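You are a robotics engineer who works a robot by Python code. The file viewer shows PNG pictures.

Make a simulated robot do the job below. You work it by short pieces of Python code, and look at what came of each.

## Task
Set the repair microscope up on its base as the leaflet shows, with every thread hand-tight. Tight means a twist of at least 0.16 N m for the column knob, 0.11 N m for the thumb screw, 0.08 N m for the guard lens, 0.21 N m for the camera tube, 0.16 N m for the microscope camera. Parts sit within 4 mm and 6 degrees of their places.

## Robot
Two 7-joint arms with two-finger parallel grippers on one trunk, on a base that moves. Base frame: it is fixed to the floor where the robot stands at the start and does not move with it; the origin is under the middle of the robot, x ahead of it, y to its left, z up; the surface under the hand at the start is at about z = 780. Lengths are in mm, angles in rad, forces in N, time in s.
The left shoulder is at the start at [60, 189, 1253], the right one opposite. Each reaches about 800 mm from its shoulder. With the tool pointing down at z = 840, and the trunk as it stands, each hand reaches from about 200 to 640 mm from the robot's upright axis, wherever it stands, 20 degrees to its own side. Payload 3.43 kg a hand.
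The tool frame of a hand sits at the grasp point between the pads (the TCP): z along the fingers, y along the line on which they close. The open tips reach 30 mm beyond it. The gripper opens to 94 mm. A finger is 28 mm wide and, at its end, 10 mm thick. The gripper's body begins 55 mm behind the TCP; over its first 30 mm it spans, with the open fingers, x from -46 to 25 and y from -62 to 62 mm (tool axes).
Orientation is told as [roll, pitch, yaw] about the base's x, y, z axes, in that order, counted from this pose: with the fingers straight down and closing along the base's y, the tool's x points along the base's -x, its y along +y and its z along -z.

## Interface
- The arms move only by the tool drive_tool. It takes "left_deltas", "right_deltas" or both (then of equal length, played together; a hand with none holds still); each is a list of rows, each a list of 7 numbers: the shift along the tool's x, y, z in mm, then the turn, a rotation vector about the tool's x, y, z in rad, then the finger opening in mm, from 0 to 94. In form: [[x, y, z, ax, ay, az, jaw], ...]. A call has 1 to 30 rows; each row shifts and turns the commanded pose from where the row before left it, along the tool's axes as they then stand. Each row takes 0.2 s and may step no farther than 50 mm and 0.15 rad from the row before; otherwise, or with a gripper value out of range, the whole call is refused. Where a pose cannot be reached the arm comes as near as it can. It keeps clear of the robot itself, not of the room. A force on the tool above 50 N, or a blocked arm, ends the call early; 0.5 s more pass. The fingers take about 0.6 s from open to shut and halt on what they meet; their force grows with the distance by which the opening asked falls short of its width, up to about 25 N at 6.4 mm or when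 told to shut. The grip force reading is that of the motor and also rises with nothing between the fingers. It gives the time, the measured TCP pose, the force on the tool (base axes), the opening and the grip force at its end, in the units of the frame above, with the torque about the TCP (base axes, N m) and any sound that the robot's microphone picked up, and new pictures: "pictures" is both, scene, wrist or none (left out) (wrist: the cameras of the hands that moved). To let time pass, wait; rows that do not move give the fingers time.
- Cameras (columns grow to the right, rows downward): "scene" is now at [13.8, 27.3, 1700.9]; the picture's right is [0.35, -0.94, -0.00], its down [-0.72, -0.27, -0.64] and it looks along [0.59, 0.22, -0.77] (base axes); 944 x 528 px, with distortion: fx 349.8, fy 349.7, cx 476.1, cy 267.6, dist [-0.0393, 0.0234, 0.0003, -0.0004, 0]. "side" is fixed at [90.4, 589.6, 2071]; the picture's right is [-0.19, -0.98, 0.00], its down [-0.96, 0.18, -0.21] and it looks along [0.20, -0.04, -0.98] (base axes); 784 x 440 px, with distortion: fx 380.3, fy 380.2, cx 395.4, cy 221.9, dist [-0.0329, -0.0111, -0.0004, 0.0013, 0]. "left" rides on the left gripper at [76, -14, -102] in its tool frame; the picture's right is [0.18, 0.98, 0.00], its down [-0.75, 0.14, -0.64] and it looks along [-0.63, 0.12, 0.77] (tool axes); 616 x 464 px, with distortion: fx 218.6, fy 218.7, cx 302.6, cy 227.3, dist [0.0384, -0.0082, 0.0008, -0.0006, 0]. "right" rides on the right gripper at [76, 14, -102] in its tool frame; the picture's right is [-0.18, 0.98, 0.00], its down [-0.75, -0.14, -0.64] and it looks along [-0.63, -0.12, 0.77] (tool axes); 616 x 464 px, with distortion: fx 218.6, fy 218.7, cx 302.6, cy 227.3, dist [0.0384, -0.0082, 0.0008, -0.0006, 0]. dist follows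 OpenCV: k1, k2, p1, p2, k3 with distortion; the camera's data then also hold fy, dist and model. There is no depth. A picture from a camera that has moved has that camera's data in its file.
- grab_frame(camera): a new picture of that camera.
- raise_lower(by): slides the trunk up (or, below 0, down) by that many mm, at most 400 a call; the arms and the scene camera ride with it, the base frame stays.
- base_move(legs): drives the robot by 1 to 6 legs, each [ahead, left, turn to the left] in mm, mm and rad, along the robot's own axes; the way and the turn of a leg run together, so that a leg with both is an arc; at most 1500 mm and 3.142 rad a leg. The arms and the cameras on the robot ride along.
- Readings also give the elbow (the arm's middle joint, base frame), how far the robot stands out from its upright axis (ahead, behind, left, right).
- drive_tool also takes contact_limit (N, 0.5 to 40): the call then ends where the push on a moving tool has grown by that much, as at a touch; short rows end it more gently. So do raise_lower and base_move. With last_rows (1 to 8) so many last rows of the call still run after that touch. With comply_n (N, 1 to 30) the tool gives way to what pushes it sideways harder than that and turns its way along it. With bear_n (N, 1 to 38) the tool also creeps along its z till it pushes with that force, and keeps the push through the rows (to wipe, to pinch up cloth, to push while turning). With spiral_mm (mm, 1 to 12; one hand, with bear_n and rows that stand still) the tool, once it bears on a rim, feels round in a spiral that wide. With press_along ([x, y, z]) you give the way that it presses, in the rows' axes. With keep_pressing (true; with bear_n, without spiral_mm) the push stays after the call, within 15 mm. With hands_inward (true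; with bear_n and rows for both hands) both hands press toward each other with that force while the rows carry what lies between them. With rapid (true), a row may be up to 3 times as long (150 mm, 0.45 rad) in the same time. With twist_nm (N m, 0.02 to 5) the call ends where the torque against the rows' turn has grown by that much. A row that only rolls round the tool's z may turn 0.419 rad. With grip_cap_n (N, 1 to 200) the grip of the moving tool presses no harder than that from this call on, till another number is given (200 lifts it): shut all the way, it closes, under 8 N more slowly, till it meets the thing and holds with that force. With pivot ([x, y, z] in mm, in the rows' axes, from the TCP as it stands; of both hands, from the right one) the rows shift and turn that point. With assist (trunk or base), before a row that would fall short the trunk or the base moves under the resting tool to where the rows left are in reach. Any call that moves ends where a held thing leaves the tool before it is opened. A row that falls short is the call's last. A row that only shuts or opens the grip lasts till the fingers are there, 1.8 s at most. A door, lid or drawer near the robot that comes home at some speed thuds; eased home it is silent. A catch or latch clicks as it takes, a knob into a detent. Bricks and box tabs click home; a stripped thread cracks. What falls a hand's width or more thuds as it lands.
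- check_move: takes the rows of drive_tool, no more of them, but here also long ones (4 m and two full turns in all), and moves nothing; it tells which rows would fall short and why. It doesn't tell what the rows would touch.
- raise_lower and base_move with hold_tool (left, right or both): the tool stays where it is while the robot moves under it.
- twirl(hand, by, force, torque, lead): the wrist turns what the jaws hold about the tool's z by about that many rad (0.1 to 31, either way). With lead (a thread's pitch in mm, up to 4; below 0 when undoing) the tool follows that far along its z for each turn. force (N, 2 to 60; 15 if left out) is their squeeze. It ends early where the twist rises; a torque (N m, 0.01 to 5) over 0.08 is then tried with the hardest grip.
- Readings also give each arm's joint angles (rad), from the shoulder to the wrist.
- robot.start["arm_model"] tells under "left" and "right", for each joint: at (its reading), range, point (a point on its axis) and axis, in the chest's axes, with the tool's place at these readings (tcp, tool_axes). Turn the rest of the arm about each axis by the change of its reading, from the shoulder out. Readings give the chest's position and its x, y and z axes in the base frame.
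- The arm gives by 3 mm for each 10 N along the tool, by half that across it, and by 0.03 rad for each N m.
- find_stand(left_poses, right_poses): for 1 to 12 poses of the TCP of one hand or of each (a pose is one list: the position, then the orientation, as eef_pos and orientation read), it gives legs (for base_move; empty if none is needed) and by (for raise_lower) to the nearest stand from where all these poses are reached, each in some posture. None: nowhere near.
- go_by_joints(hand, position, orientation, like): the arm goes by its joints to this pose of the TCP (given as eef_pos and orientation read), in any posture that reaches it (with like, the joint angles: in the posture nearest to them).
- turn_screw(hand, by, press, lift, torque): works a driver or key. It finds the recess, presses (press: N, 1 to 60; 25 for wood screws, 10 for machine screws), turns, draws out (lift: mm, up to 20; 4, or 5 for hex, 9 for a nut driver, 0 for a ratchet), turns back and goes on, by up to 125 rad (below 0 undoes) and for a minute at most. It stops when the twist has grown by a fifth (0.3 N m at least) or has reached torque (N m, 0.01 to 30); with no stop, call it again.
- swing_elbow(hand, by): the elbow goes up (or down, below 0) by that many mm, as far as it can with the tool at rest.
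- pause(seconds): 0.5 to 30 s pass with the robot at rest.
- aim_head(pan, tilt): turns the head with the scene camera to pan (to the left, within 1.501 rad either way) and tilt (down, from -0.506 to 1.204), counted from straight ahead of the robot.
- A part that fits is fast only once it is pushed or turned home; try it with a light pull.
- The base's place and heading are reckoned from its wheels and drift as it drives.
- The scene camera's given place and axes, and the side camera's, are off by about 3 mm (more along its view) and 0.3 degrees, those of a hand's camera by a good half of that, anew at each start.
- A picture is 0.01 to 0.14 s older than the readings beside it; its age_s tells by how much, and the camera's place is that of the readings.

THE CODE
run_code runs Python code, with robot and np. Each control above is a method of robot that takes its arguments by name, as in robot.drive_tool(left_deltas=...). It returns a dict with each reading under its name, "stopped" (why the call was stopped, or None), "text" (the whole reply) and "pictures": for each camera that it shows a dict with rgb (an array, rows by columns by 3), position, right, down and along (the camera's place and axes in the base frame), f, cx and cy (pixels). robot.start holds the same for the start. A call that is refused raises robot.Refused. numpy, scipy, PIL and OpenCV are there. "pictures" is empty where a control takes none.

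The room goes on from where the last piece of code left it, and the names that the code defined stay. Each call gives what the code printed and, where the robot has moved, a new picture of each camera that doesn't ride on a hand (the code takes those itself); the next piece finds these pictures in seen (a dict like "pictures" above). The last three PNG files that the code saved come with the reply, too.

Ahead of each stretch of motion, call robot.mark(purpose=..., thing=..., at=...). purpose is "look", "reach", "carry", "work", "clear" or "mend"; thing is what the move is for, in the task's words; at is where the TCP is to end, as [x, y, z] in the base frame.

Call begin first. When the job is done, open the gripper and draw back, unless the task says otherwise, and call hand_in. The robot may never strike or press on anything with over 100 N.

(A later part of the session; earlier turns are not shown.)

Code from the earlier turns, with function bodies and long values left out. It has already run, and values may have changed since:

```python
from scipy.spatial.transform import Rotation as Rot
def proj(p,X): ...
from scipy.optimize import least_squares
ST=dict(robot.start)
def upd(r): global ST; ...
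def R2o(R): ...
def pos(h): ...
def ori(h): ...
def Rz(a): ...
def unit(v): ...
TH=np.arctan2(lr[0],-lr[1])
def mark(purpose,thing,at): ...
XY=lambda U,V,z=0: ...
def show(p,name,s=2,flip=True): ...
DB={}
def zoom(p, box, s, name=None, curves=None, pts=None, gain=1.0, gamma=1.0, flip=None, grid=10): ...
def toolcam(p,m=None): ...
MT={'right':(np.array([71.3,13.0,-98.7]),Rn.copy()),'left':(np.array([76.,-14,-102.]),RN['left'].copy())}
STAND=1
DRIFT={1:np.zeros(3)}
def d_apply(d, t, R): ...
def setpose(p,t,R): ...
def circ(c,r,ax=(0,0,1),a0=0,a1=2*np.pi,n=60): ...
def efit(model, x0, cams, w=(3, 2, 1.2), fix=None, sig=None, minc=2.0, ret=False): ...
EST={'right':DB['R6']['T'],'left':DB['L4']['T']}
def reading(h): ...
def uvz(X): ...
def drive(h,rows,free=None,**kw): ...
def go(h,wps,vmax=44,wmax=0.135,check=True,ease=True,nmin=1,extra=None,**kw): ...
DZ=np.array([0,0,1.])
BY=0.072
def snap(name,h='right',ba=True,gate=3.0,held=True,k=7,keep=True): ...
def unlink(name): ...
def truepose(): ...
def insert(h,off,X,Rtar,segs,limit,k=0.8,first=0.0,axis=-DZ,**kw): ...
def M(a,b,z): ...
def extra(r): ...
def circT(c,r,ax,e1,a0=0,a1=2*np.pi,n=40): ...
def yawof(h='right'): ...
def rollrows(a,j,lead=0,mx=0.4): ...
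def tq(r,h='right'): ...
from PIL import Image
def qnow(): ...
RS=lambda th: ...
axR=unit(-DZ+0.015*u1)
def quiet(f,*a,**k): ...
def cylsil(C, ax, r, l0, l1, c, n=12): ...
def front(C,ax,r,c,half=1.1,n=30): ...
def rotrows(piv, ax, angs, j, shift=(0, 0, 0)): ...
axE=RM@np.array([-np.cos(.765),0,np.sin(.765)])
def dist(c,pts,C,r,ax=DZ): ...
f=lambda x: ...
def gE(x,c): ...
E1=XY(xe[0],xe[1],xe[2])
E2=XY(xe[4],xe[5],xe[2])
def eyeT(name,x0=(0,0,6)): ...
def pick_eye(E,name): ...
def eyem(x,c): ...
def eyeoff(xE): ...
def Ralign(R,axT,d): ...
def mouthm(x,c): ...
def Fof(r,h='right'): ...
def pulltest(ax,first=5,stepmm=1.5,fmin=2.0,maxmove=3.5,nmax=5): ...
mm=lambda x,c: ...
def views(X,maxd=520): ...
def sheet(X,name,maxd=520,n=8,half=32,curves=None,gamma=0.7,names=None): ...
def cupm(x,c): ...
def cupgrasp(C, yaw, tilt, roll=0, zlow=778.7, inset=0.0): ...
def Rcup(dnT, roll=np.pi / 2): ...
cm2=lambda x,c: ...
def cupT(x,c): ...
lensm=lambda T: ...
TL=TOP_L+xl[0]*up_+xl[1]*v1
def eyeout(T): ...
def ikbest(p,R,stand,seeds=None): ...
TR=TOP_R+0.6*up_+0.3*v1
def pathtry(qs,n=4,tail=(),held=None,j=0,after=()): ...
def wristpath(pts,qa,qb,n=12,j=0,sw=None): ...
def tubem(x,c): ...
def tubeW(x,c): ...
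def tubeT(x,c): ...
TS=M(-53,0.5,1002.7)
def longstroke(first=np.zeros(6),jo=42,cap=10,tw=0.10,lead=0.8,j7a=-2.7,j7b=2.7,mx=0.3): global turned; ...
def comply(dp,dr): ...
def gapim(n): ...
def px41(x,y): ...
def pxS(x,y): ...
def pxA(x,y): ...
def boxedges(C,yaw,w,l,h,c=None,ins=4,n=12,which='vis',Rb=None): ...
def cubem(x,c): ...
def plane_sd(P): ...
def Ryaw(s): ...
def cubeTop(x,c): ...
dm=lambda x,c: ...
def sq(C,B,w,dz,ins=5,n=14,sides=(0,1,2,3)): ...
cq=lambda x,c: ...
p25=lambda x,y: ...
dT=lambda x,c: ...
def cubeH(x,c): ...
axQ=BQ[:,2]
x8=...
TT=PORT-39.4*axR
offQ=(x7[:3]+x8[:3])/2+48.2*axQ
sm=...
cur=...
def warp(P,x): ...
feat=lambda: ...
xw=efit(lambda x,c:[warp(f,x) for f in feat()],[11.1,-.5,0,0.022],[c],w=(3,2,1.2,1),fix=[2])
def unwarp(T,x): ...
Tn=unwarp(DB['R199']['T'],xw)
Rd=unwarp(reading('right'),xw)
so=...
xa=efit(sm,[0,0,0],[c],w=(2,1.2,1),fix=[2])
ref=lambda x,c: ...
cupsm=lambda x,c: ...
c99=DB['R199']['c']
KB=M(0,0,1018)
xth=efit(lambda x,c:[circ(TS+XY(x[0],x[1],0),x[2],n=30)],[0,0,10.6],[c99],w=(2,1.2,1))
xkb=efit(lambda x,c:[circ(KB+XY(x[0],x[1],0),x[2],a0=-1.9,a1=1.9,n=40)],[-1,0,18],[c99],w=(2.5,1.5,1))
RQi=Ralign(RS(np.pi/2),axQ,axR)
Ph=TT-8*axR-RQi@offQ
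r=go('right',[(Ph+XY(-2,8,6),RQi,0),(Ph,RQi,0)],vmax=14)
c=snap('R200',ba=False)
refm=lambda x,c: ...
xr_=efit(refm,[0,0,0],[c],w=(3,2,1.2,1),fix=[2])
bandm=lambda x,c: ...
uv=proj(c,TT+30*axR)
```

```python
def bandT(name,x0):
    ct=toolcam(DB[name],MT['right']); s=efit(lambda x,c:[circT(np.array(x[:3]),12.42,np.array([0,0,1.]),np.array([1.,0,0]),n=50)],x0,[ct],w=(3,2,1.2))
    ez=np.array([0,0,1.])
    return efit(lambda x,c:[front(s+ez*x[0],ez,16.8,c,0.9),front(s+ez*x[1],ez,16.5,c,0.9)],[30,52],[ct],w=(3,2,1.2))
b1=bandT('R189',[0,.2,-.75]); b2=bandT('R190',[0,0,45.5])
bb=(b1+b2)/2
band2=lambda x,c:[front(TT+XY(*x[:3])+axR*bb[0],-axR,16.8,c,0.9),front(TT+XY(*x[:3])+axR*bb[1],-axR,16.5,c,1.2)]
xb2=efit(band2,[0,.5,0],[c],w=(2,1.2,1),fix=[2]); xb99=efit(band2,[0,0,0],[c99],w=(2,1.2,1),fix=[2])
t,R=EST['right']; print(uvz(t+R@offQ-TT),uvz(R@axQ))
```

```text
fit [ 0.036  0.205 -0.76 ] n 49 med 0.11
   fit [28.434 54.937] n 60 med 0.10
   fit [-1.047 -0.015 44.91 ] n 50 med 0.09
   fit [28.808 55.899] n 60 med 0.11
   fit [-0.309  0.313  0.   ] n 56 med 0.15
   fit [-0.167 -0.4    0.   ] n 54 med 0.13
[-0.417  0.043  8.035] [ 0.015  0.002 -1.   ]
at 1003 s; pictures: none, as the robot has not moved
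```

```python
tgt=TT+XY(-0.05,0.55,0)
mark('carry','microscope camera',tgt-RQi@offQ)
r=insert('right',offQ,tgt,RQi,[(2,1.5),(9,1.0)],3.5,k=0.95,first=2.0,axis=axR)
t,R=EST['right']; d=t+R@offQ-tgt; print('rel',np.round(uvz(d),2)); print(r['stopped'],extra(r))
c=snap('R201',ba=False); xb3=efit(band2,[0,.5,0],[c],w=(2,1.2,1),fix=[2]); xr3=efit(refm,[0,0,0],[c],w=(3,2,1.2,1),fix=[2])
x9=efit(cubeH,x8,[toolcam(DB['R201'],MT['right'])],w=(2,1.2,1),fix=[6,7,8,9]); print(np.round(x9-x8,3))
sd=robot.grab_frame(camera='side'); sd=sd['pictures']['side'] if 'pictures' in sd else sd
sc=robot.grab_frame(camera='scene'); sc=sc['pictures']['scene'] if 'pictures' in sc else sc
Image.fromarray(sc['rgb']).crop((750,380,890,490)).resize((1120,880),Image.BICUBIC).save('a.png')
```

```text
corr [0.247 0.499 0.004] [-0.001 -0.     0.001]
right t 1005.8 uvz [ 531.6 -414.5 1143. ] ori [-0.026 -0.007  1.638] F [-0.7 -1.4  1.2] T [-0.05  0.11  0.02] w 49.2 g 24.9 q [ 0.77  0.52  0.38  1.51  0.04  0.72 -2.43] chest 1316.6 STOP stopped in row 10 (right hand): the force on the tool changed by as much as was asked; the commanded pose now lies on the row's line, as far along as the tool got
   >> stops so far: 3, the hardest at 74 N | stopped in row 10 (right hand): the force on the tool changed by as much as was asked; the commanded pose now lies on the row's line, as far along as the tool got
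rel [-0.6  -0.71 -1.06]
stopped in row 10 (right hand): the force on the tool changed by as much as was asked; the commanded pose now lies on the row's line, as far along as the tool got []
   est [ 531.6  -414.46 1143.  ] [-0.026 -0.007  1.638]
   fit [-0.311 -0.459  0.   ] n 54 med 0.15
   fit [-0.108 -0.69   0.   ] n 65 med 0.15
   fit [ 0.55   0.092  8.186 -0.016  0.008  0.002 23.678 24.331 41.65  23.615] n 88 med 0.10
[ 0.305  0.077 -0.514 -0.002  0.003  0.008  0.     0.     0.     0.   ]
at 1006 s; pictures: scene, side, a.png
```

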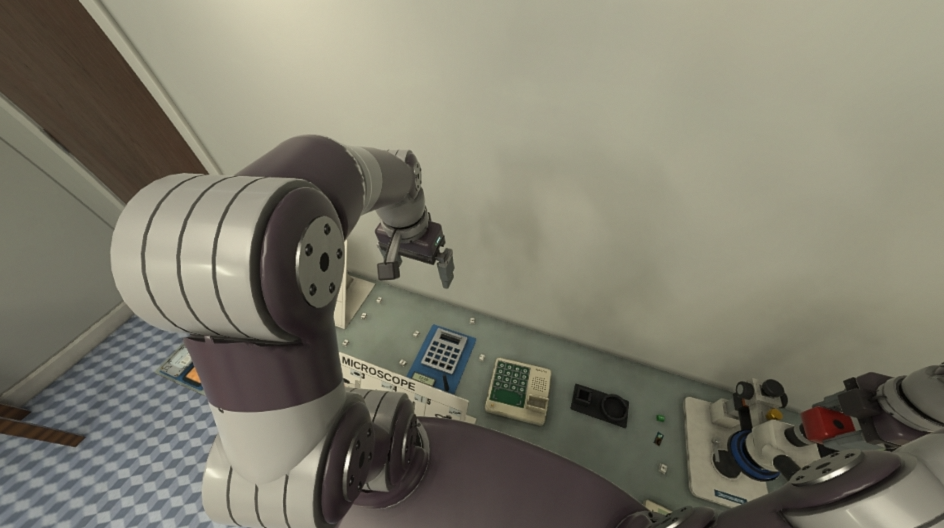

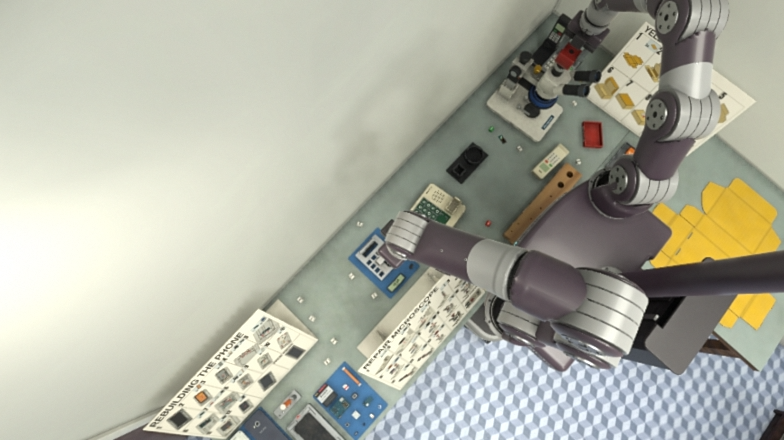

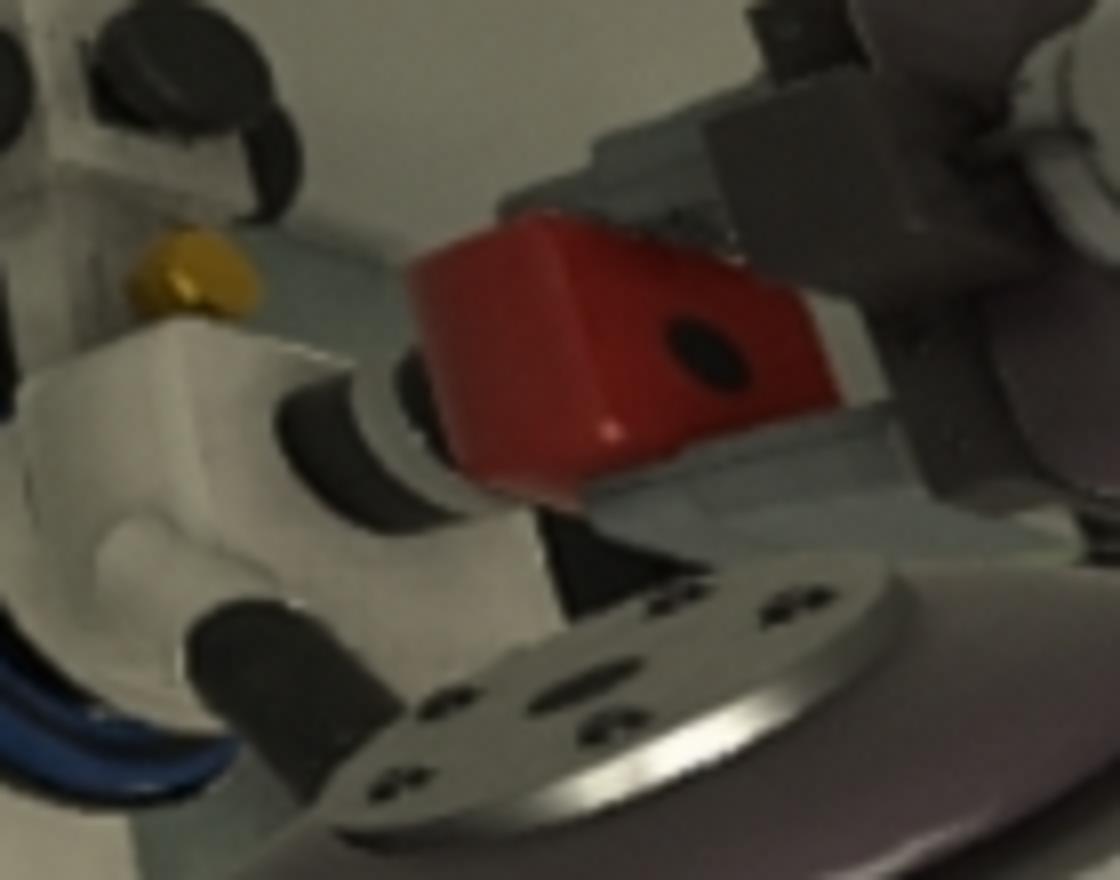

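```python
mark('work','microscope camera',EST['right'][0]+3*axR)
z0=reading('right')[0][2]; j70=qnow()[6]
axQ2=unit(Rot.from_rotvec((x8[3:6]+x9[3:6])/2).as_matrix()[:,2]); piv=(x8[:3]+x9[:3])/2+48.2*axQ2
ws=np.r_[.5,np.ones(19),.5]; ws=ws/ws.sum()*2.88
r=drive('right',[[0]*7]+rotrows(piv,axQ2,ws,0),bear_n=3)
turned=qnow()[6]-j70; print('turned',turned,'dz',reading('right')[0][2]-z0,'twist',tq(r),extra(r),r['stopped'])
if not r['stopped']:
    print(pulltest(-axR,first=2.5,stepmm=1.0,fmin=3.3,maxmove=3,nmax=4))
    c=snap('R202',ba=False); show(DB['R202'],'a.png',2.5)
    x10=efit(cubeH,x9,[toolcam(DB['R202'],MT['right'])],w=(3,2,1.2,1),fix=[6,7,8,9])
```

```text
right t 1010.5 uvz [ 532.2 -415.9 1142.9] ori [ 0.009 -0.021 -1.236] F [ 0.9 -2.   1. ] T [-0.07 -0.12 -0.01] w 49.2 g 25.0 q [0.76 0.51 0.39 1.51 0.   0.71 0.48] chest 1316.6 
   >> stops so far: 3, the hardest at 74 N
turned 2.912 dz -0.09999999999990905 twist -0.01114146209682228 [] None
right t 1011.2 uvz [ 532.4 -415.9 1143.2] ori [ 0.01  -0.018 -1.235] F [ 1.7 -1.2 -3.6] T [-0.07 -0.08  0.  ] w 49.2 g 25.7 q [ 0.76  0.5   0.39  1.52 -0.    0.71  0.48] chest 1316.6 

  pull 0 F -3.14 moved 0.30 None
right t 1011.9 uvz [ 532.5 -416.1 1143.4] ori [ 0.01  -0.016 -1.235] F [ 1.8 -0.9 -6.2] T [-0.06 -0.08  0.  ] w 49.2 g 25.2 q [0.76 0.5  0.39 1.52 0.   0.71 0.48] chest 1315.9 

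  pull 1 F -6.86 moved 0.50 None
True
   est [ 532.29 -415.93 1145.24] [ 0.009 -0.019 -1.235]
   fit [ 0.351  0.059  8.554 -0.028  0.011  0.    23.678 24.331 41.65  23.615] n 96 med 0.14
at 1012 s; pictures: scene, side, a.png
```

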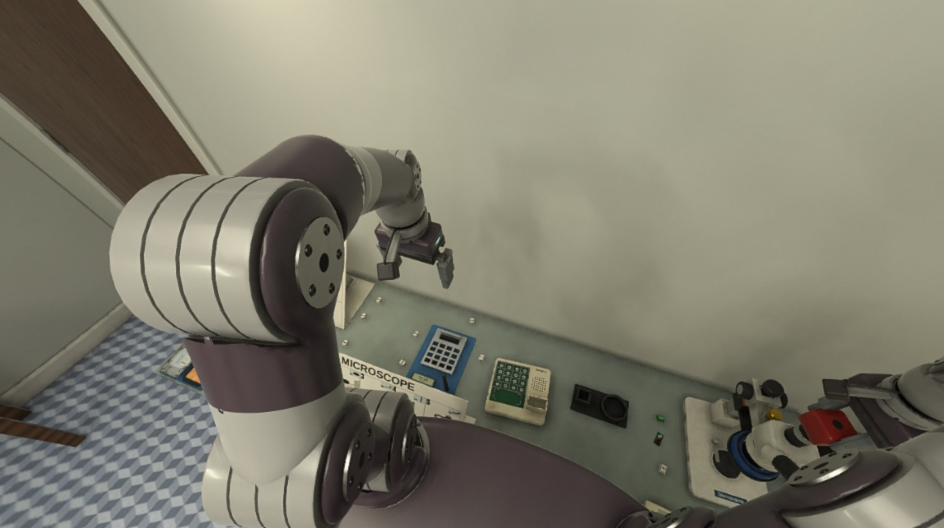

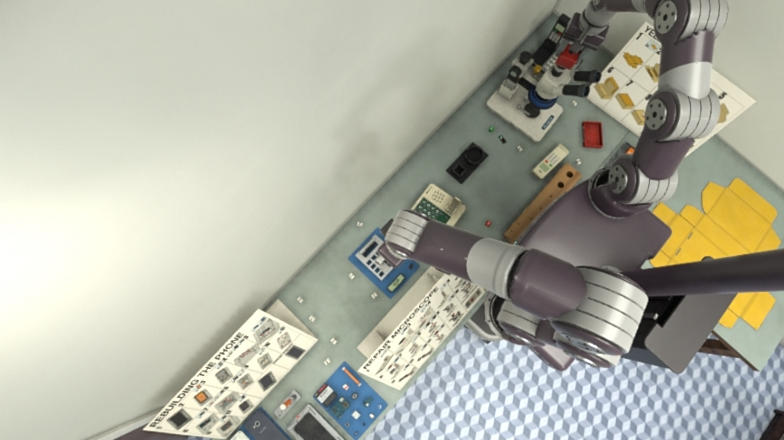

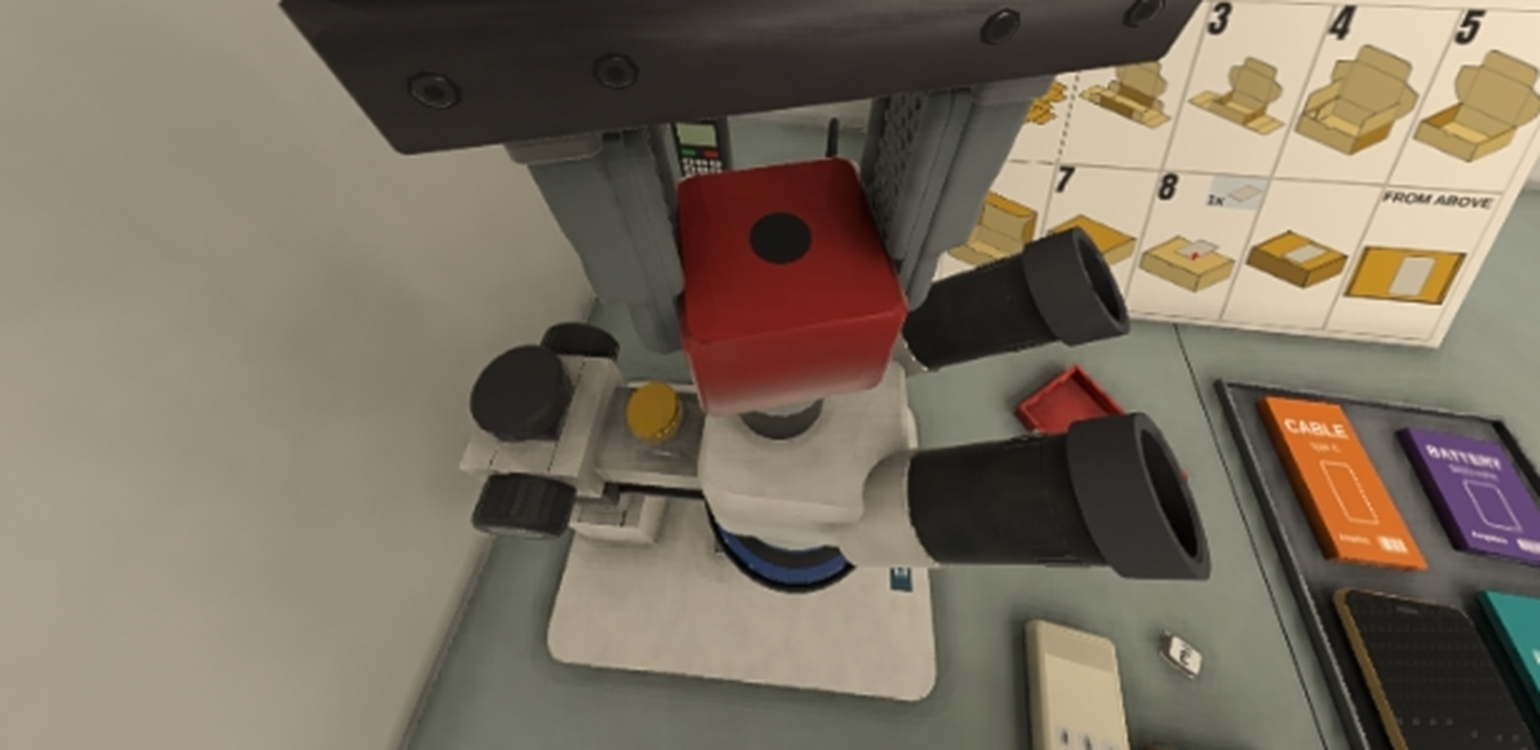

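```python
axC=unit(XY(0.018,0.002,-1)); Rm=reading('right')[1]
dr=np.cross(Rm[:,2],axC); print(uvz(Rm[:,2]),uvz(dr))
mark('work','microscope camera',EST['right'][0]+3*axR)
first=comply(XY(0.5,0,0.3),dr)
r=drive('right',[[0,0,0,0,0,0,78]]+[[*(np.array(w[:6])+(first if i==0 else 0)),78] for i,w in enumerate(rollrows(-np.pi,78))])
c=snap('R203',ba=False); ct=toolcam(DB['R203'],MT['right'])
x11=efit(cubeH,[0,0,10.8,0,0,0,*x9[6:]],[ct],w=(4,3,2,1.2,1),fix=[6,7,8,9]); efit(dT,[0,0,10.8],[ct],w=(4,3,2,1.2,1))
zoom(ct,(225,112,375,255),6,'a.png',gamma=0.6,curves=[(cv,1) for cv in cubeH(x11,ct)])
```

```text
[ 0.015 -0.012 -1.   ] [ 0.014 -0.003  0.   ]
right t 1016.0 uvz [ 532.6 -415.  1145.5] ori [-0.002 -0.004  1.911] F [-0.3  0.4  0.2] T [ 0.01 -0.01 -0.01] w 78.4 g 0.2 q [ 0.76  0.51  0.39  1.48  0.01  0.75 -2.67] chest 1316.7 
   >> stops so far: 3, the hardest at 74 N
   read-pred [-0.2  0.9 -0. ] [ 5. 17.  5.]
   est [ 532.68 -415.47 1145.52] [-0.009  0.001  1.909]
   fit [-0.655  0.371 11.271  0.008  0.011  0.003 23.678 24.331 41.65  23.615] n 92 med 0.09
   fit [-0.526  0.37  11.078] n 36 med 0.09
at 1016 s; pictures: scene, side, a.png
```

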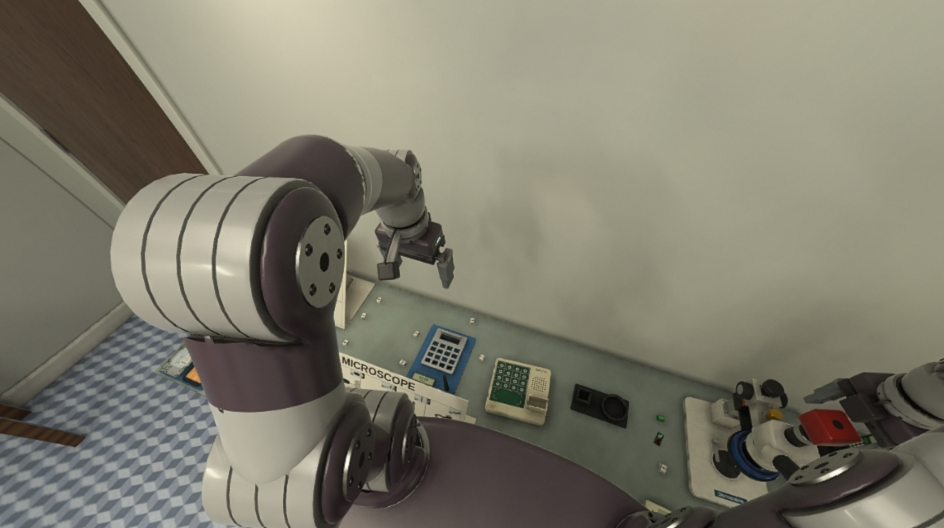

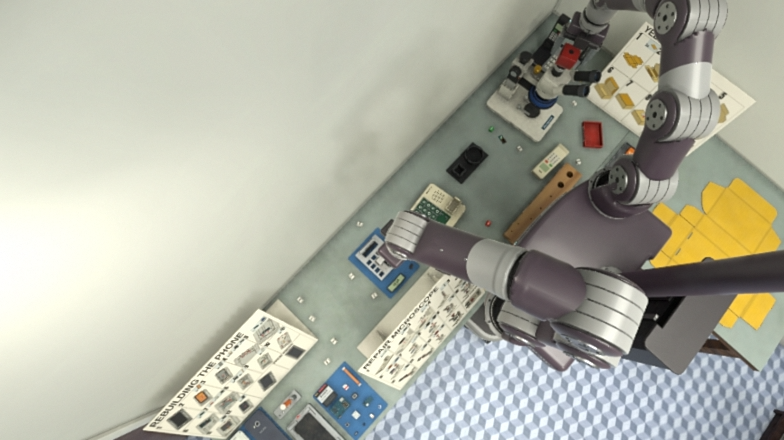

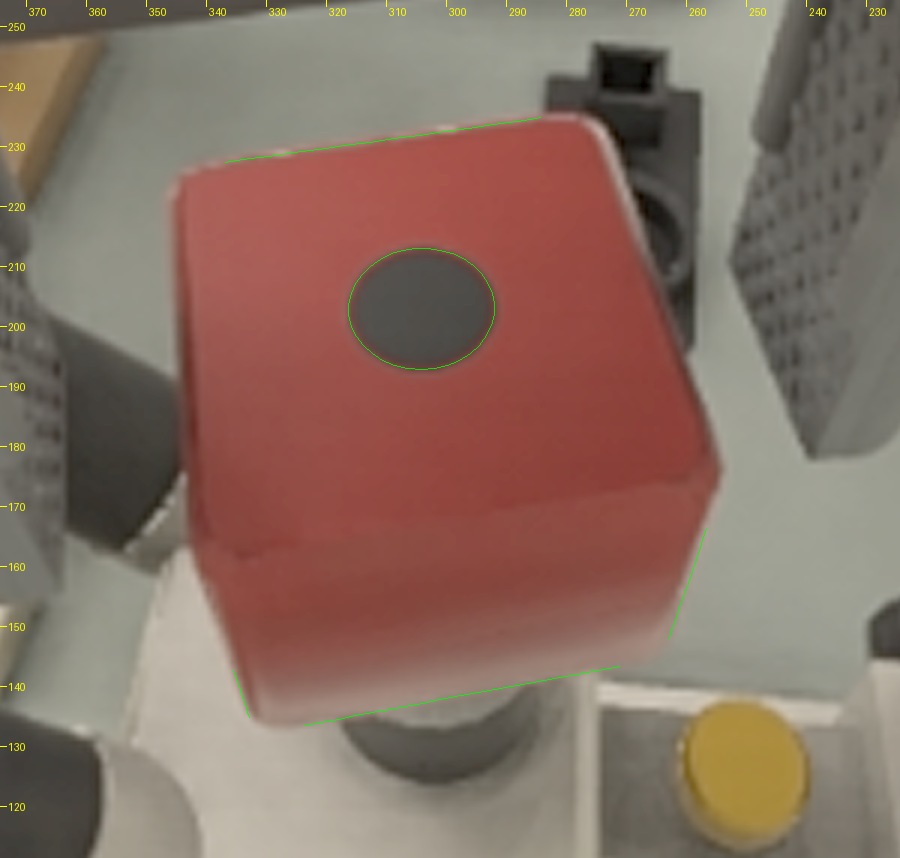

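```python
ylatch=1.638
def cubestroke(back,fwd,first=np.zeros(6),cap=10,tw=0.10,mx=0.3,lead=0.8):
    global turned
    rows=([[0,0,0,0,0,0,78]]+rollrows(-back,78)) if back>0 else []
    rows+=([[*first,66]] if np.any(first) else [])+[[0,0,0,0,0,0,0]]
    r=drive('right',rows,grip_cap_n=cap)
    if r['stopped'] or not 46<r['right_width']<53: print('STOP grip',r['right_width']); r['stopped']=r['stopped'] or 'width'; return r
    a0=qnow()[6]; T0=tq(r)
    r=drive('right',rollrows(fwd,0,lead,mx),twist_nm=tw,grip_cap_n=cap)
    turned+=qnow()[6]-a0; print('  ** turned %.2f twist %.3f (start %.3f) j7 %.2f'%(turned,tq(r),T0,qnow()[6]),[l for l in extra(r) if 'mean' not in l]); return r
turned=2.874
r=quiet(cubestroke,0,5.4,first=np.array([-0.6,0.37,0,0.010,0.006,0.003]))
if not r['stopped']:
    r=quiet(cubestroke,1.5*np.pi,1.5*np.pi)
c=snap('R204',ba=False); ct=toolcam(DB['R204'],MT['right'])
x12=efit(cubeH,[0,0,11,0,0,0,*x9[6:]],[ct],w=(4,3,2,1.2,1),fix=[6,7,8,9]); show(DB['R204'],'a.png',2.5)
```

```text
right t 1018.1 uvz [ 531.7 -415.4 1146. ] ori [-0.018  0.003  1.903] F [-1.  -0.4  1.2] T [ 0.09  0.08 -0.03] w 49.7 g 10.2 q [ 0.76  0.5   0.4   1.5   0.02  0.73 -2.68] chest 1316.7 
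right t 1022.4 uvz [ 531.8 -415.2 1145.7] ori [-0.004  0.018 -3.501] F [-2.  -2.  -0.1] T [-0.05 -0.02  0.02] w 49.6 g 10.1 q [0.76 0.5  0.4  1.5  0.01 0.73 2.73] chest 1315.2 
  ** turned 8.28 twist 0.021 (start -0.032) j7 2.73 []

right t 1027.8 uvz [ 531.8 -415.1 1146. ] ori [-0.021 -0.008  1.219] F [ 1.  -0.9  0.2] T [-0.08 -0.02 -0.01] w 49.7 g 9.5 q [ 0.76  0.48  0.43  1.48  0.02  0.73 -1.99] chest 1316.9 
right t 1032.1 uvz [ 530.9 -413.  1145.3] ori [-0.002  0.022 -3.501] F [ 1.7 -2.  -1.9] T [-0.06 -0.1  -0.04] w 49.7 g 9.5 q [0.76 0.48 0.43 1.49 0.02 0.72 2.73] chest 1316.0 
  ** turned 13.01 twist -0.039 (start -0.008) j7 2.73 []

   est [ 531.38 -414.06 1145.18] [-0.004  0.021 -3.498]
   fit [ 0.828  0.191 11.067 -0.012 -0.007 -0.009 23.678 24.331 41.65  23.615] n 87 med 0.10
at 1032 s; pictures: scene, side, a.png
```

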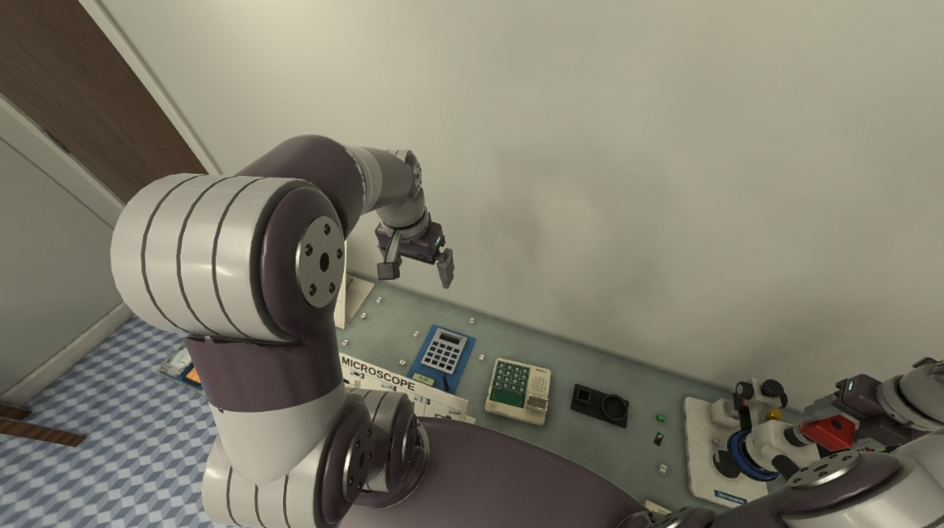

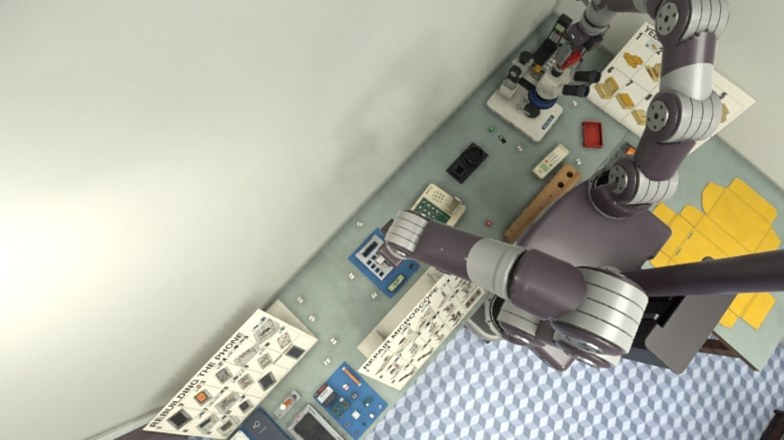

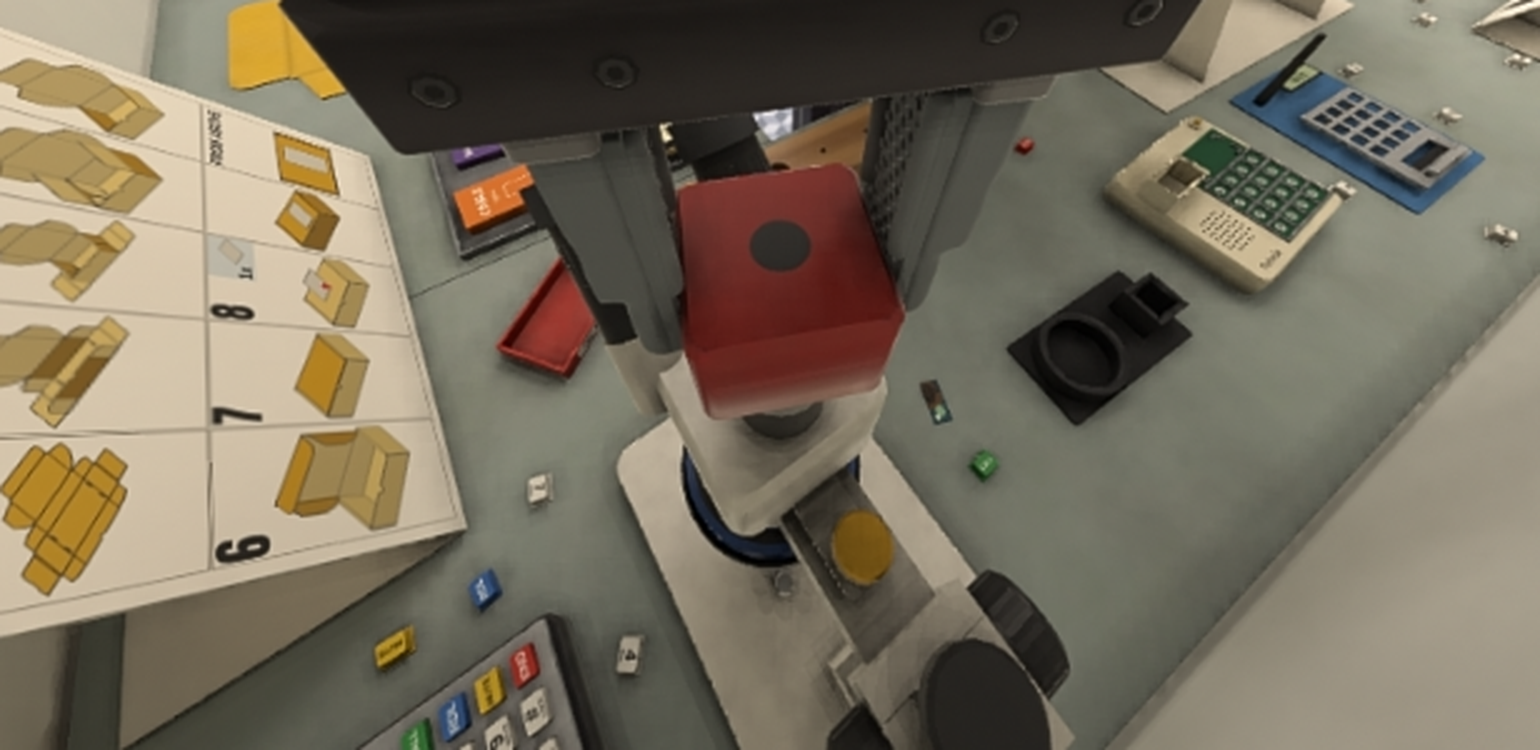

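```python
Rn=EST['right'][1]@Rz(-1.5*np.pi)
r=quiet(cubestroke,1.5*np.pi,1.5*np.pi,first=np.r_[Rn.T@XY(0.5,-0.7,-0.3),Rn.T@XY(-0.002,0.002,0)])
if not r['stopped']: r=quiet(cubestroke,1.5*np.pi,1.5*np.pi,mx=0.25,tw=0.09)
c=snap('R205',ba=False); ct=toolcam(DB['R205'],MT['right'])
x13=efit(cubeH,[0,0,11,0,0,0,*x9[6:]],[ct],w=(4,3,2,1.2,1),fix=[6,7,8,9])
```

```text
right t 1037.6 uvz [ 530.3 -414.9 1146.8] ori [-0.018 -0.007  1.216] F [0.1 0.9 2.4] T [ 0.02 -0.03  0.01] w 49.7 g 9.3 q [ 0.76  0.48  0.45  1.47  0.02  0.74 -1.99] chest 1316.1 
right t 1041.9 uvz [ 530.1 -415.  1146.5] ori [-0.005  0.019 -3.5  ] F [-1.6 -0.9  0.4] T [ 0.03 -0.02 -0.04] w 49.7 g 9.2 q [0.76 0.48 0.44 1.47 0.02 0.74 2.73] chest 1316.1 
  ** turned 17.73 twist -0.041 (start 0.010) j7 2.73 []

right t 1047.1 uvz [ 530.9 -414.9 1146.6] ori [-0.013 -0.007  1.214] F [ 0.2 -0.3 -0.1] T [ 0.   -0.05  0.  ] w 49.7 g 9.0 q [ 0.76  0.47  0.46  1.45  0.01  0.75 -1.98] chest 1316.1 
right t 1051.5 uvz [ 531.4 -414.9 1146.5] ori [-0.004  0.013 -3.5  ] F [-1.4 -1.2 -0.6] T [ 0.03 -0.01  0.05] w 49.7 g 9.7 q [0.76 0.48 0.45 1.46 0.01 0.74 2.74] chest 1316.1 
  ** turned 22.44 twist 0.050 (start 0.000) j7 2.74 []

   est [ 531.08 -414.93 1146.07] [-0.005  0.015 -3.499]
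   fit [ 0.834  0.295 12.426 -0.006 -0.002 -0.007 23.678 24.331 41.65  23.615] n 87 med 0.13
at 1051 s; pictures: scene, side
```

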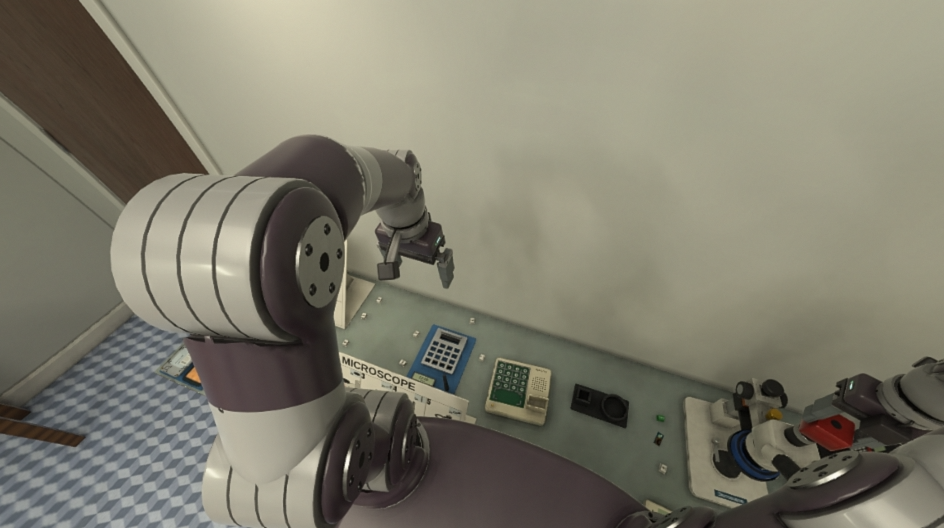

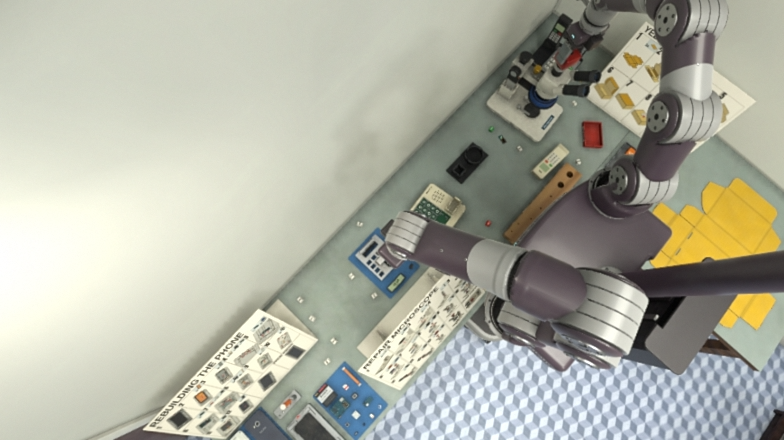

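```python
Rn=EST['right'][1]@Rz(-1.5*np.pi)
r=quiet(cubestroke,1.5*np.pi,2.66,first=np.r_[Rn.T@XY(0.3,-0.4,-0.8),0,0,0],mx=0.11,tw=0.08)
print('yaw off square',((yawof()-BY+np.pi/4)%(np.pi/2))-np.pi/4)
```

```text
right t 1056.8 uvz [ 532.  -414.  1145.4] ori [-0.013 -0.003  1.213] F [-1.7 -1.   0.1] T [0.04 0.06 0.01] w 49.7 g 9.5 q [ 0.76  0.5   0.42  1.48  0.01  0.73 -1.97] chest 1317.5 
right t 1062.1 uvz [ 531.9 -414.7 1146. ] ori [ 0.011 -0.01  -1.155] F [-2.2 -1.1  0. ] T [-0.02 -0.04 -0.15] w 49.7 g 9.2 q [0.76 0.5  0.42 1.48 0.01 0.73 0.39] chest 1317.5 STOP stopped in row 25 (right hand): the torque grew by the amount asked; the commanded pose is now the measured one
   >> stops so far: 3, the hardest at 74 N | stopped in row 25 (right hand): the torque grew by the amount asked; the commanded pose is now the measured one
  ** turned 24.81 twist -0.150 (start 0.010) j7 0.39 []

yaw off square 0.34408927503441444
at 1062 s; pictures: scene, side
```

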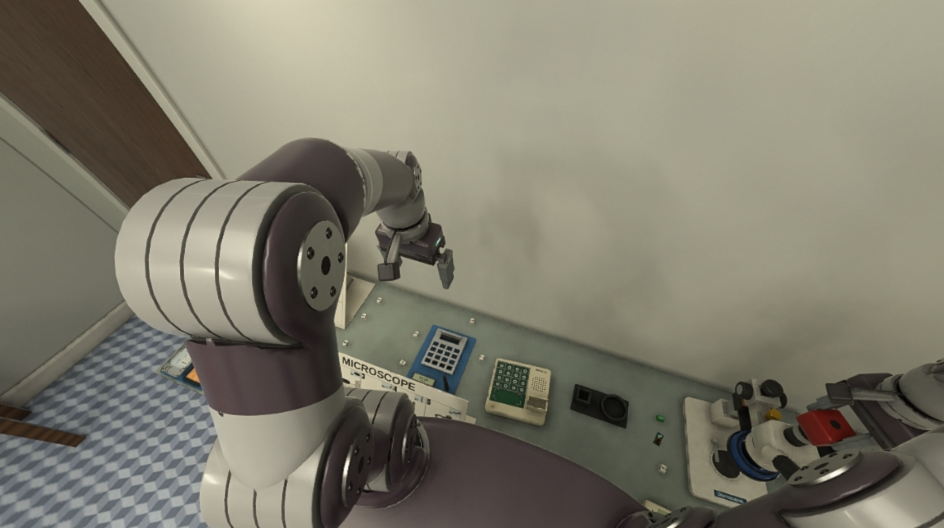

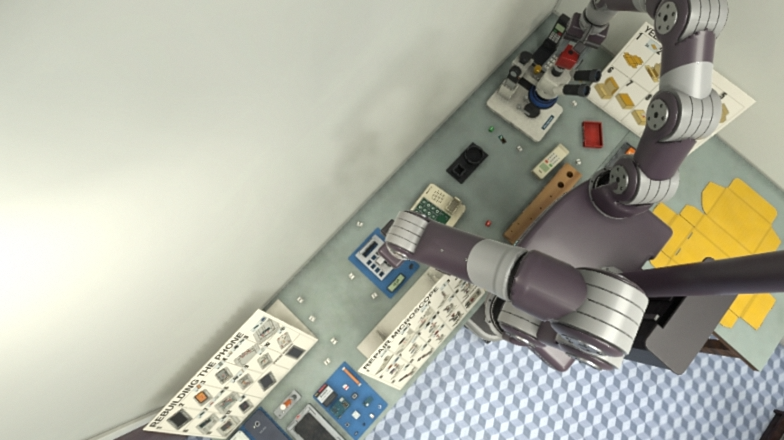

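```python
offsq=lambda:((R2o(reading('right')[1])[2]-TH-BY+np.pi/4)%(np.pi/2))-np.pi/4
r=drive('right',[[0,0,0,0,0,0.03,0]],grip_cap_n=200); print(tq(r))
log=[]
for i in range(12):
    r=upd(robot.drive_tool(right_deltas=[[0,0,0,0,0,0.025,0],[0]*7])); log.append((round(offsq(),3),round(tq(r),3)))
    if r['stopped'] or 'heard' in r['text']: print(r['stopped'],extra(r)); break
    if np.mean([l[1] for l in log[-2:]])>=0.235 or offsq()<0.02: break
EST['right']=reading('right'); print([(float(a),float(b)) for a,b in log])
c=snap('R206',ba=False); ct=toolcam(DB['R206'],MT['right'])
x14=efit(cubeH,[0,0,12,0,0,0,*x9[6:]],[ct],w=(4,3,2,1.2,1),fix=[6,7,8,9]); show(DB['R206'],'a.png',2.5)
```

```text
right t 1062.6 uvz [ 532.  -414.5 1146. ] ori [ 0.011 -0.008 -1.179] F [-2.7 -0.4  0.1] T [0.   0.   0.14] w 49.5 g 24.1 q [0.76 0.5  0.42 1.48 0.01 0.73 0.41] chest 1317.5 
   >> stops so far: 3, the hardest at 74 N
   read-pred [0.  0.2 0. ] [1. 1. 6.]
0.13998705038033457
[(0.301, 0.16), (0.275, 0.15), (0.252, 0.21), (0.228, 0.2), (0.201, 0.21), (0.18, 0.24), (0.152, 0.24)]
   est [ 531.88 -414.41 1146.1 ] [ 0.014 -0.005 -1.347]
   fit [ 0.302  0.234 12.986 -0.016  0.003 -0.005 23.678 24.331 41.65  23.615] n 93 med 0.12
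at 1067 s; pictures: scene, side, a.png
```

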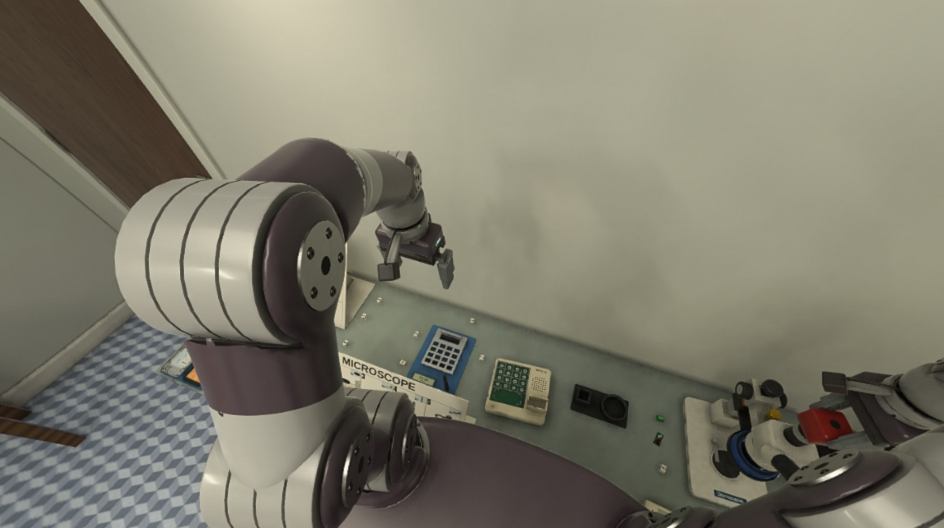

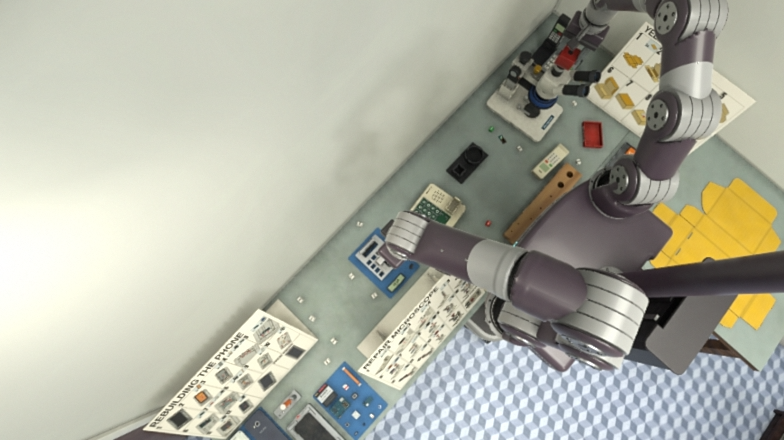

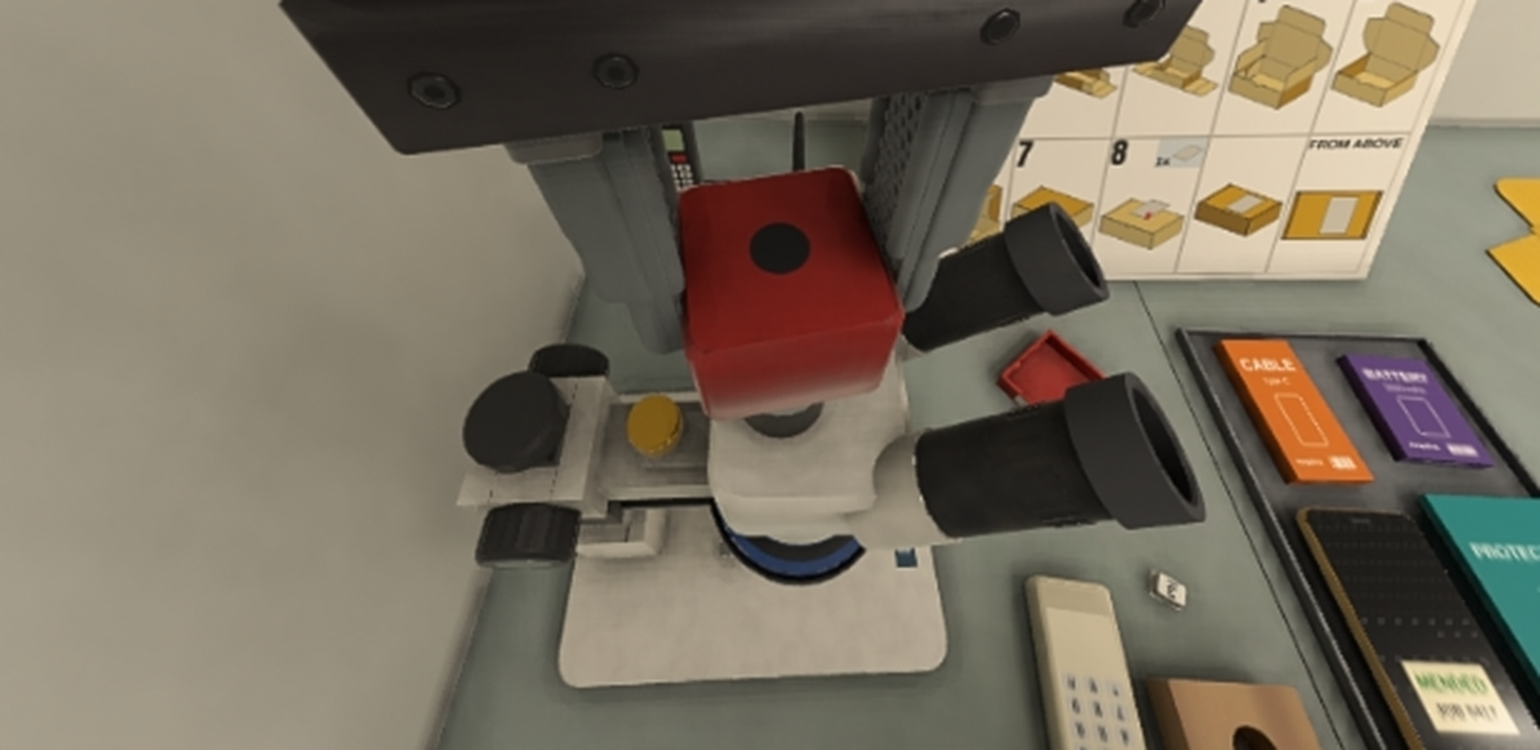

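```python
log=[]
for i in range(6):
    r=upd(robot.drive_tool(right_deltas=[[0,0,0,0,0,0.025,0],[0]*7])); log.append((round(offsq(),3),round(tq(r),3)))
    if r['stopped'] or 'heard' in r['text']: print(r['stopped'],extra(r)); break
    if np.mean([l[1] for l in log[-2:]])>=0.32 or offsq()<0.04: break
EST['right']=reading('right'); print([(float(a),float(b)) for a,b in log])
c=snap('R207',ba=False); ct=toolcam(DB['R207'],MT['right'])
x15=efit(cubeH,x14,[ct],w=(3,2,1.2,1),fix=[6,7,8,9]); show(DB['R207'],'a.png',2.5)
```

```text
[(0.124, 0.28), (0.107, 0.28), (0.079, 0.311), (0.055, 0.29), (0.028, 0.291)]
   est [ 531.71 -414.3  1146.  ] [ 0.014 -0.003 -1.471]
   fit [ 0.     0.172 13.45  -0.005  0.005 -0.006 23.678 24.331 41.65  23.615] n 93 med 0.12
at 1069 s; pictures: scene, side, a.png
```

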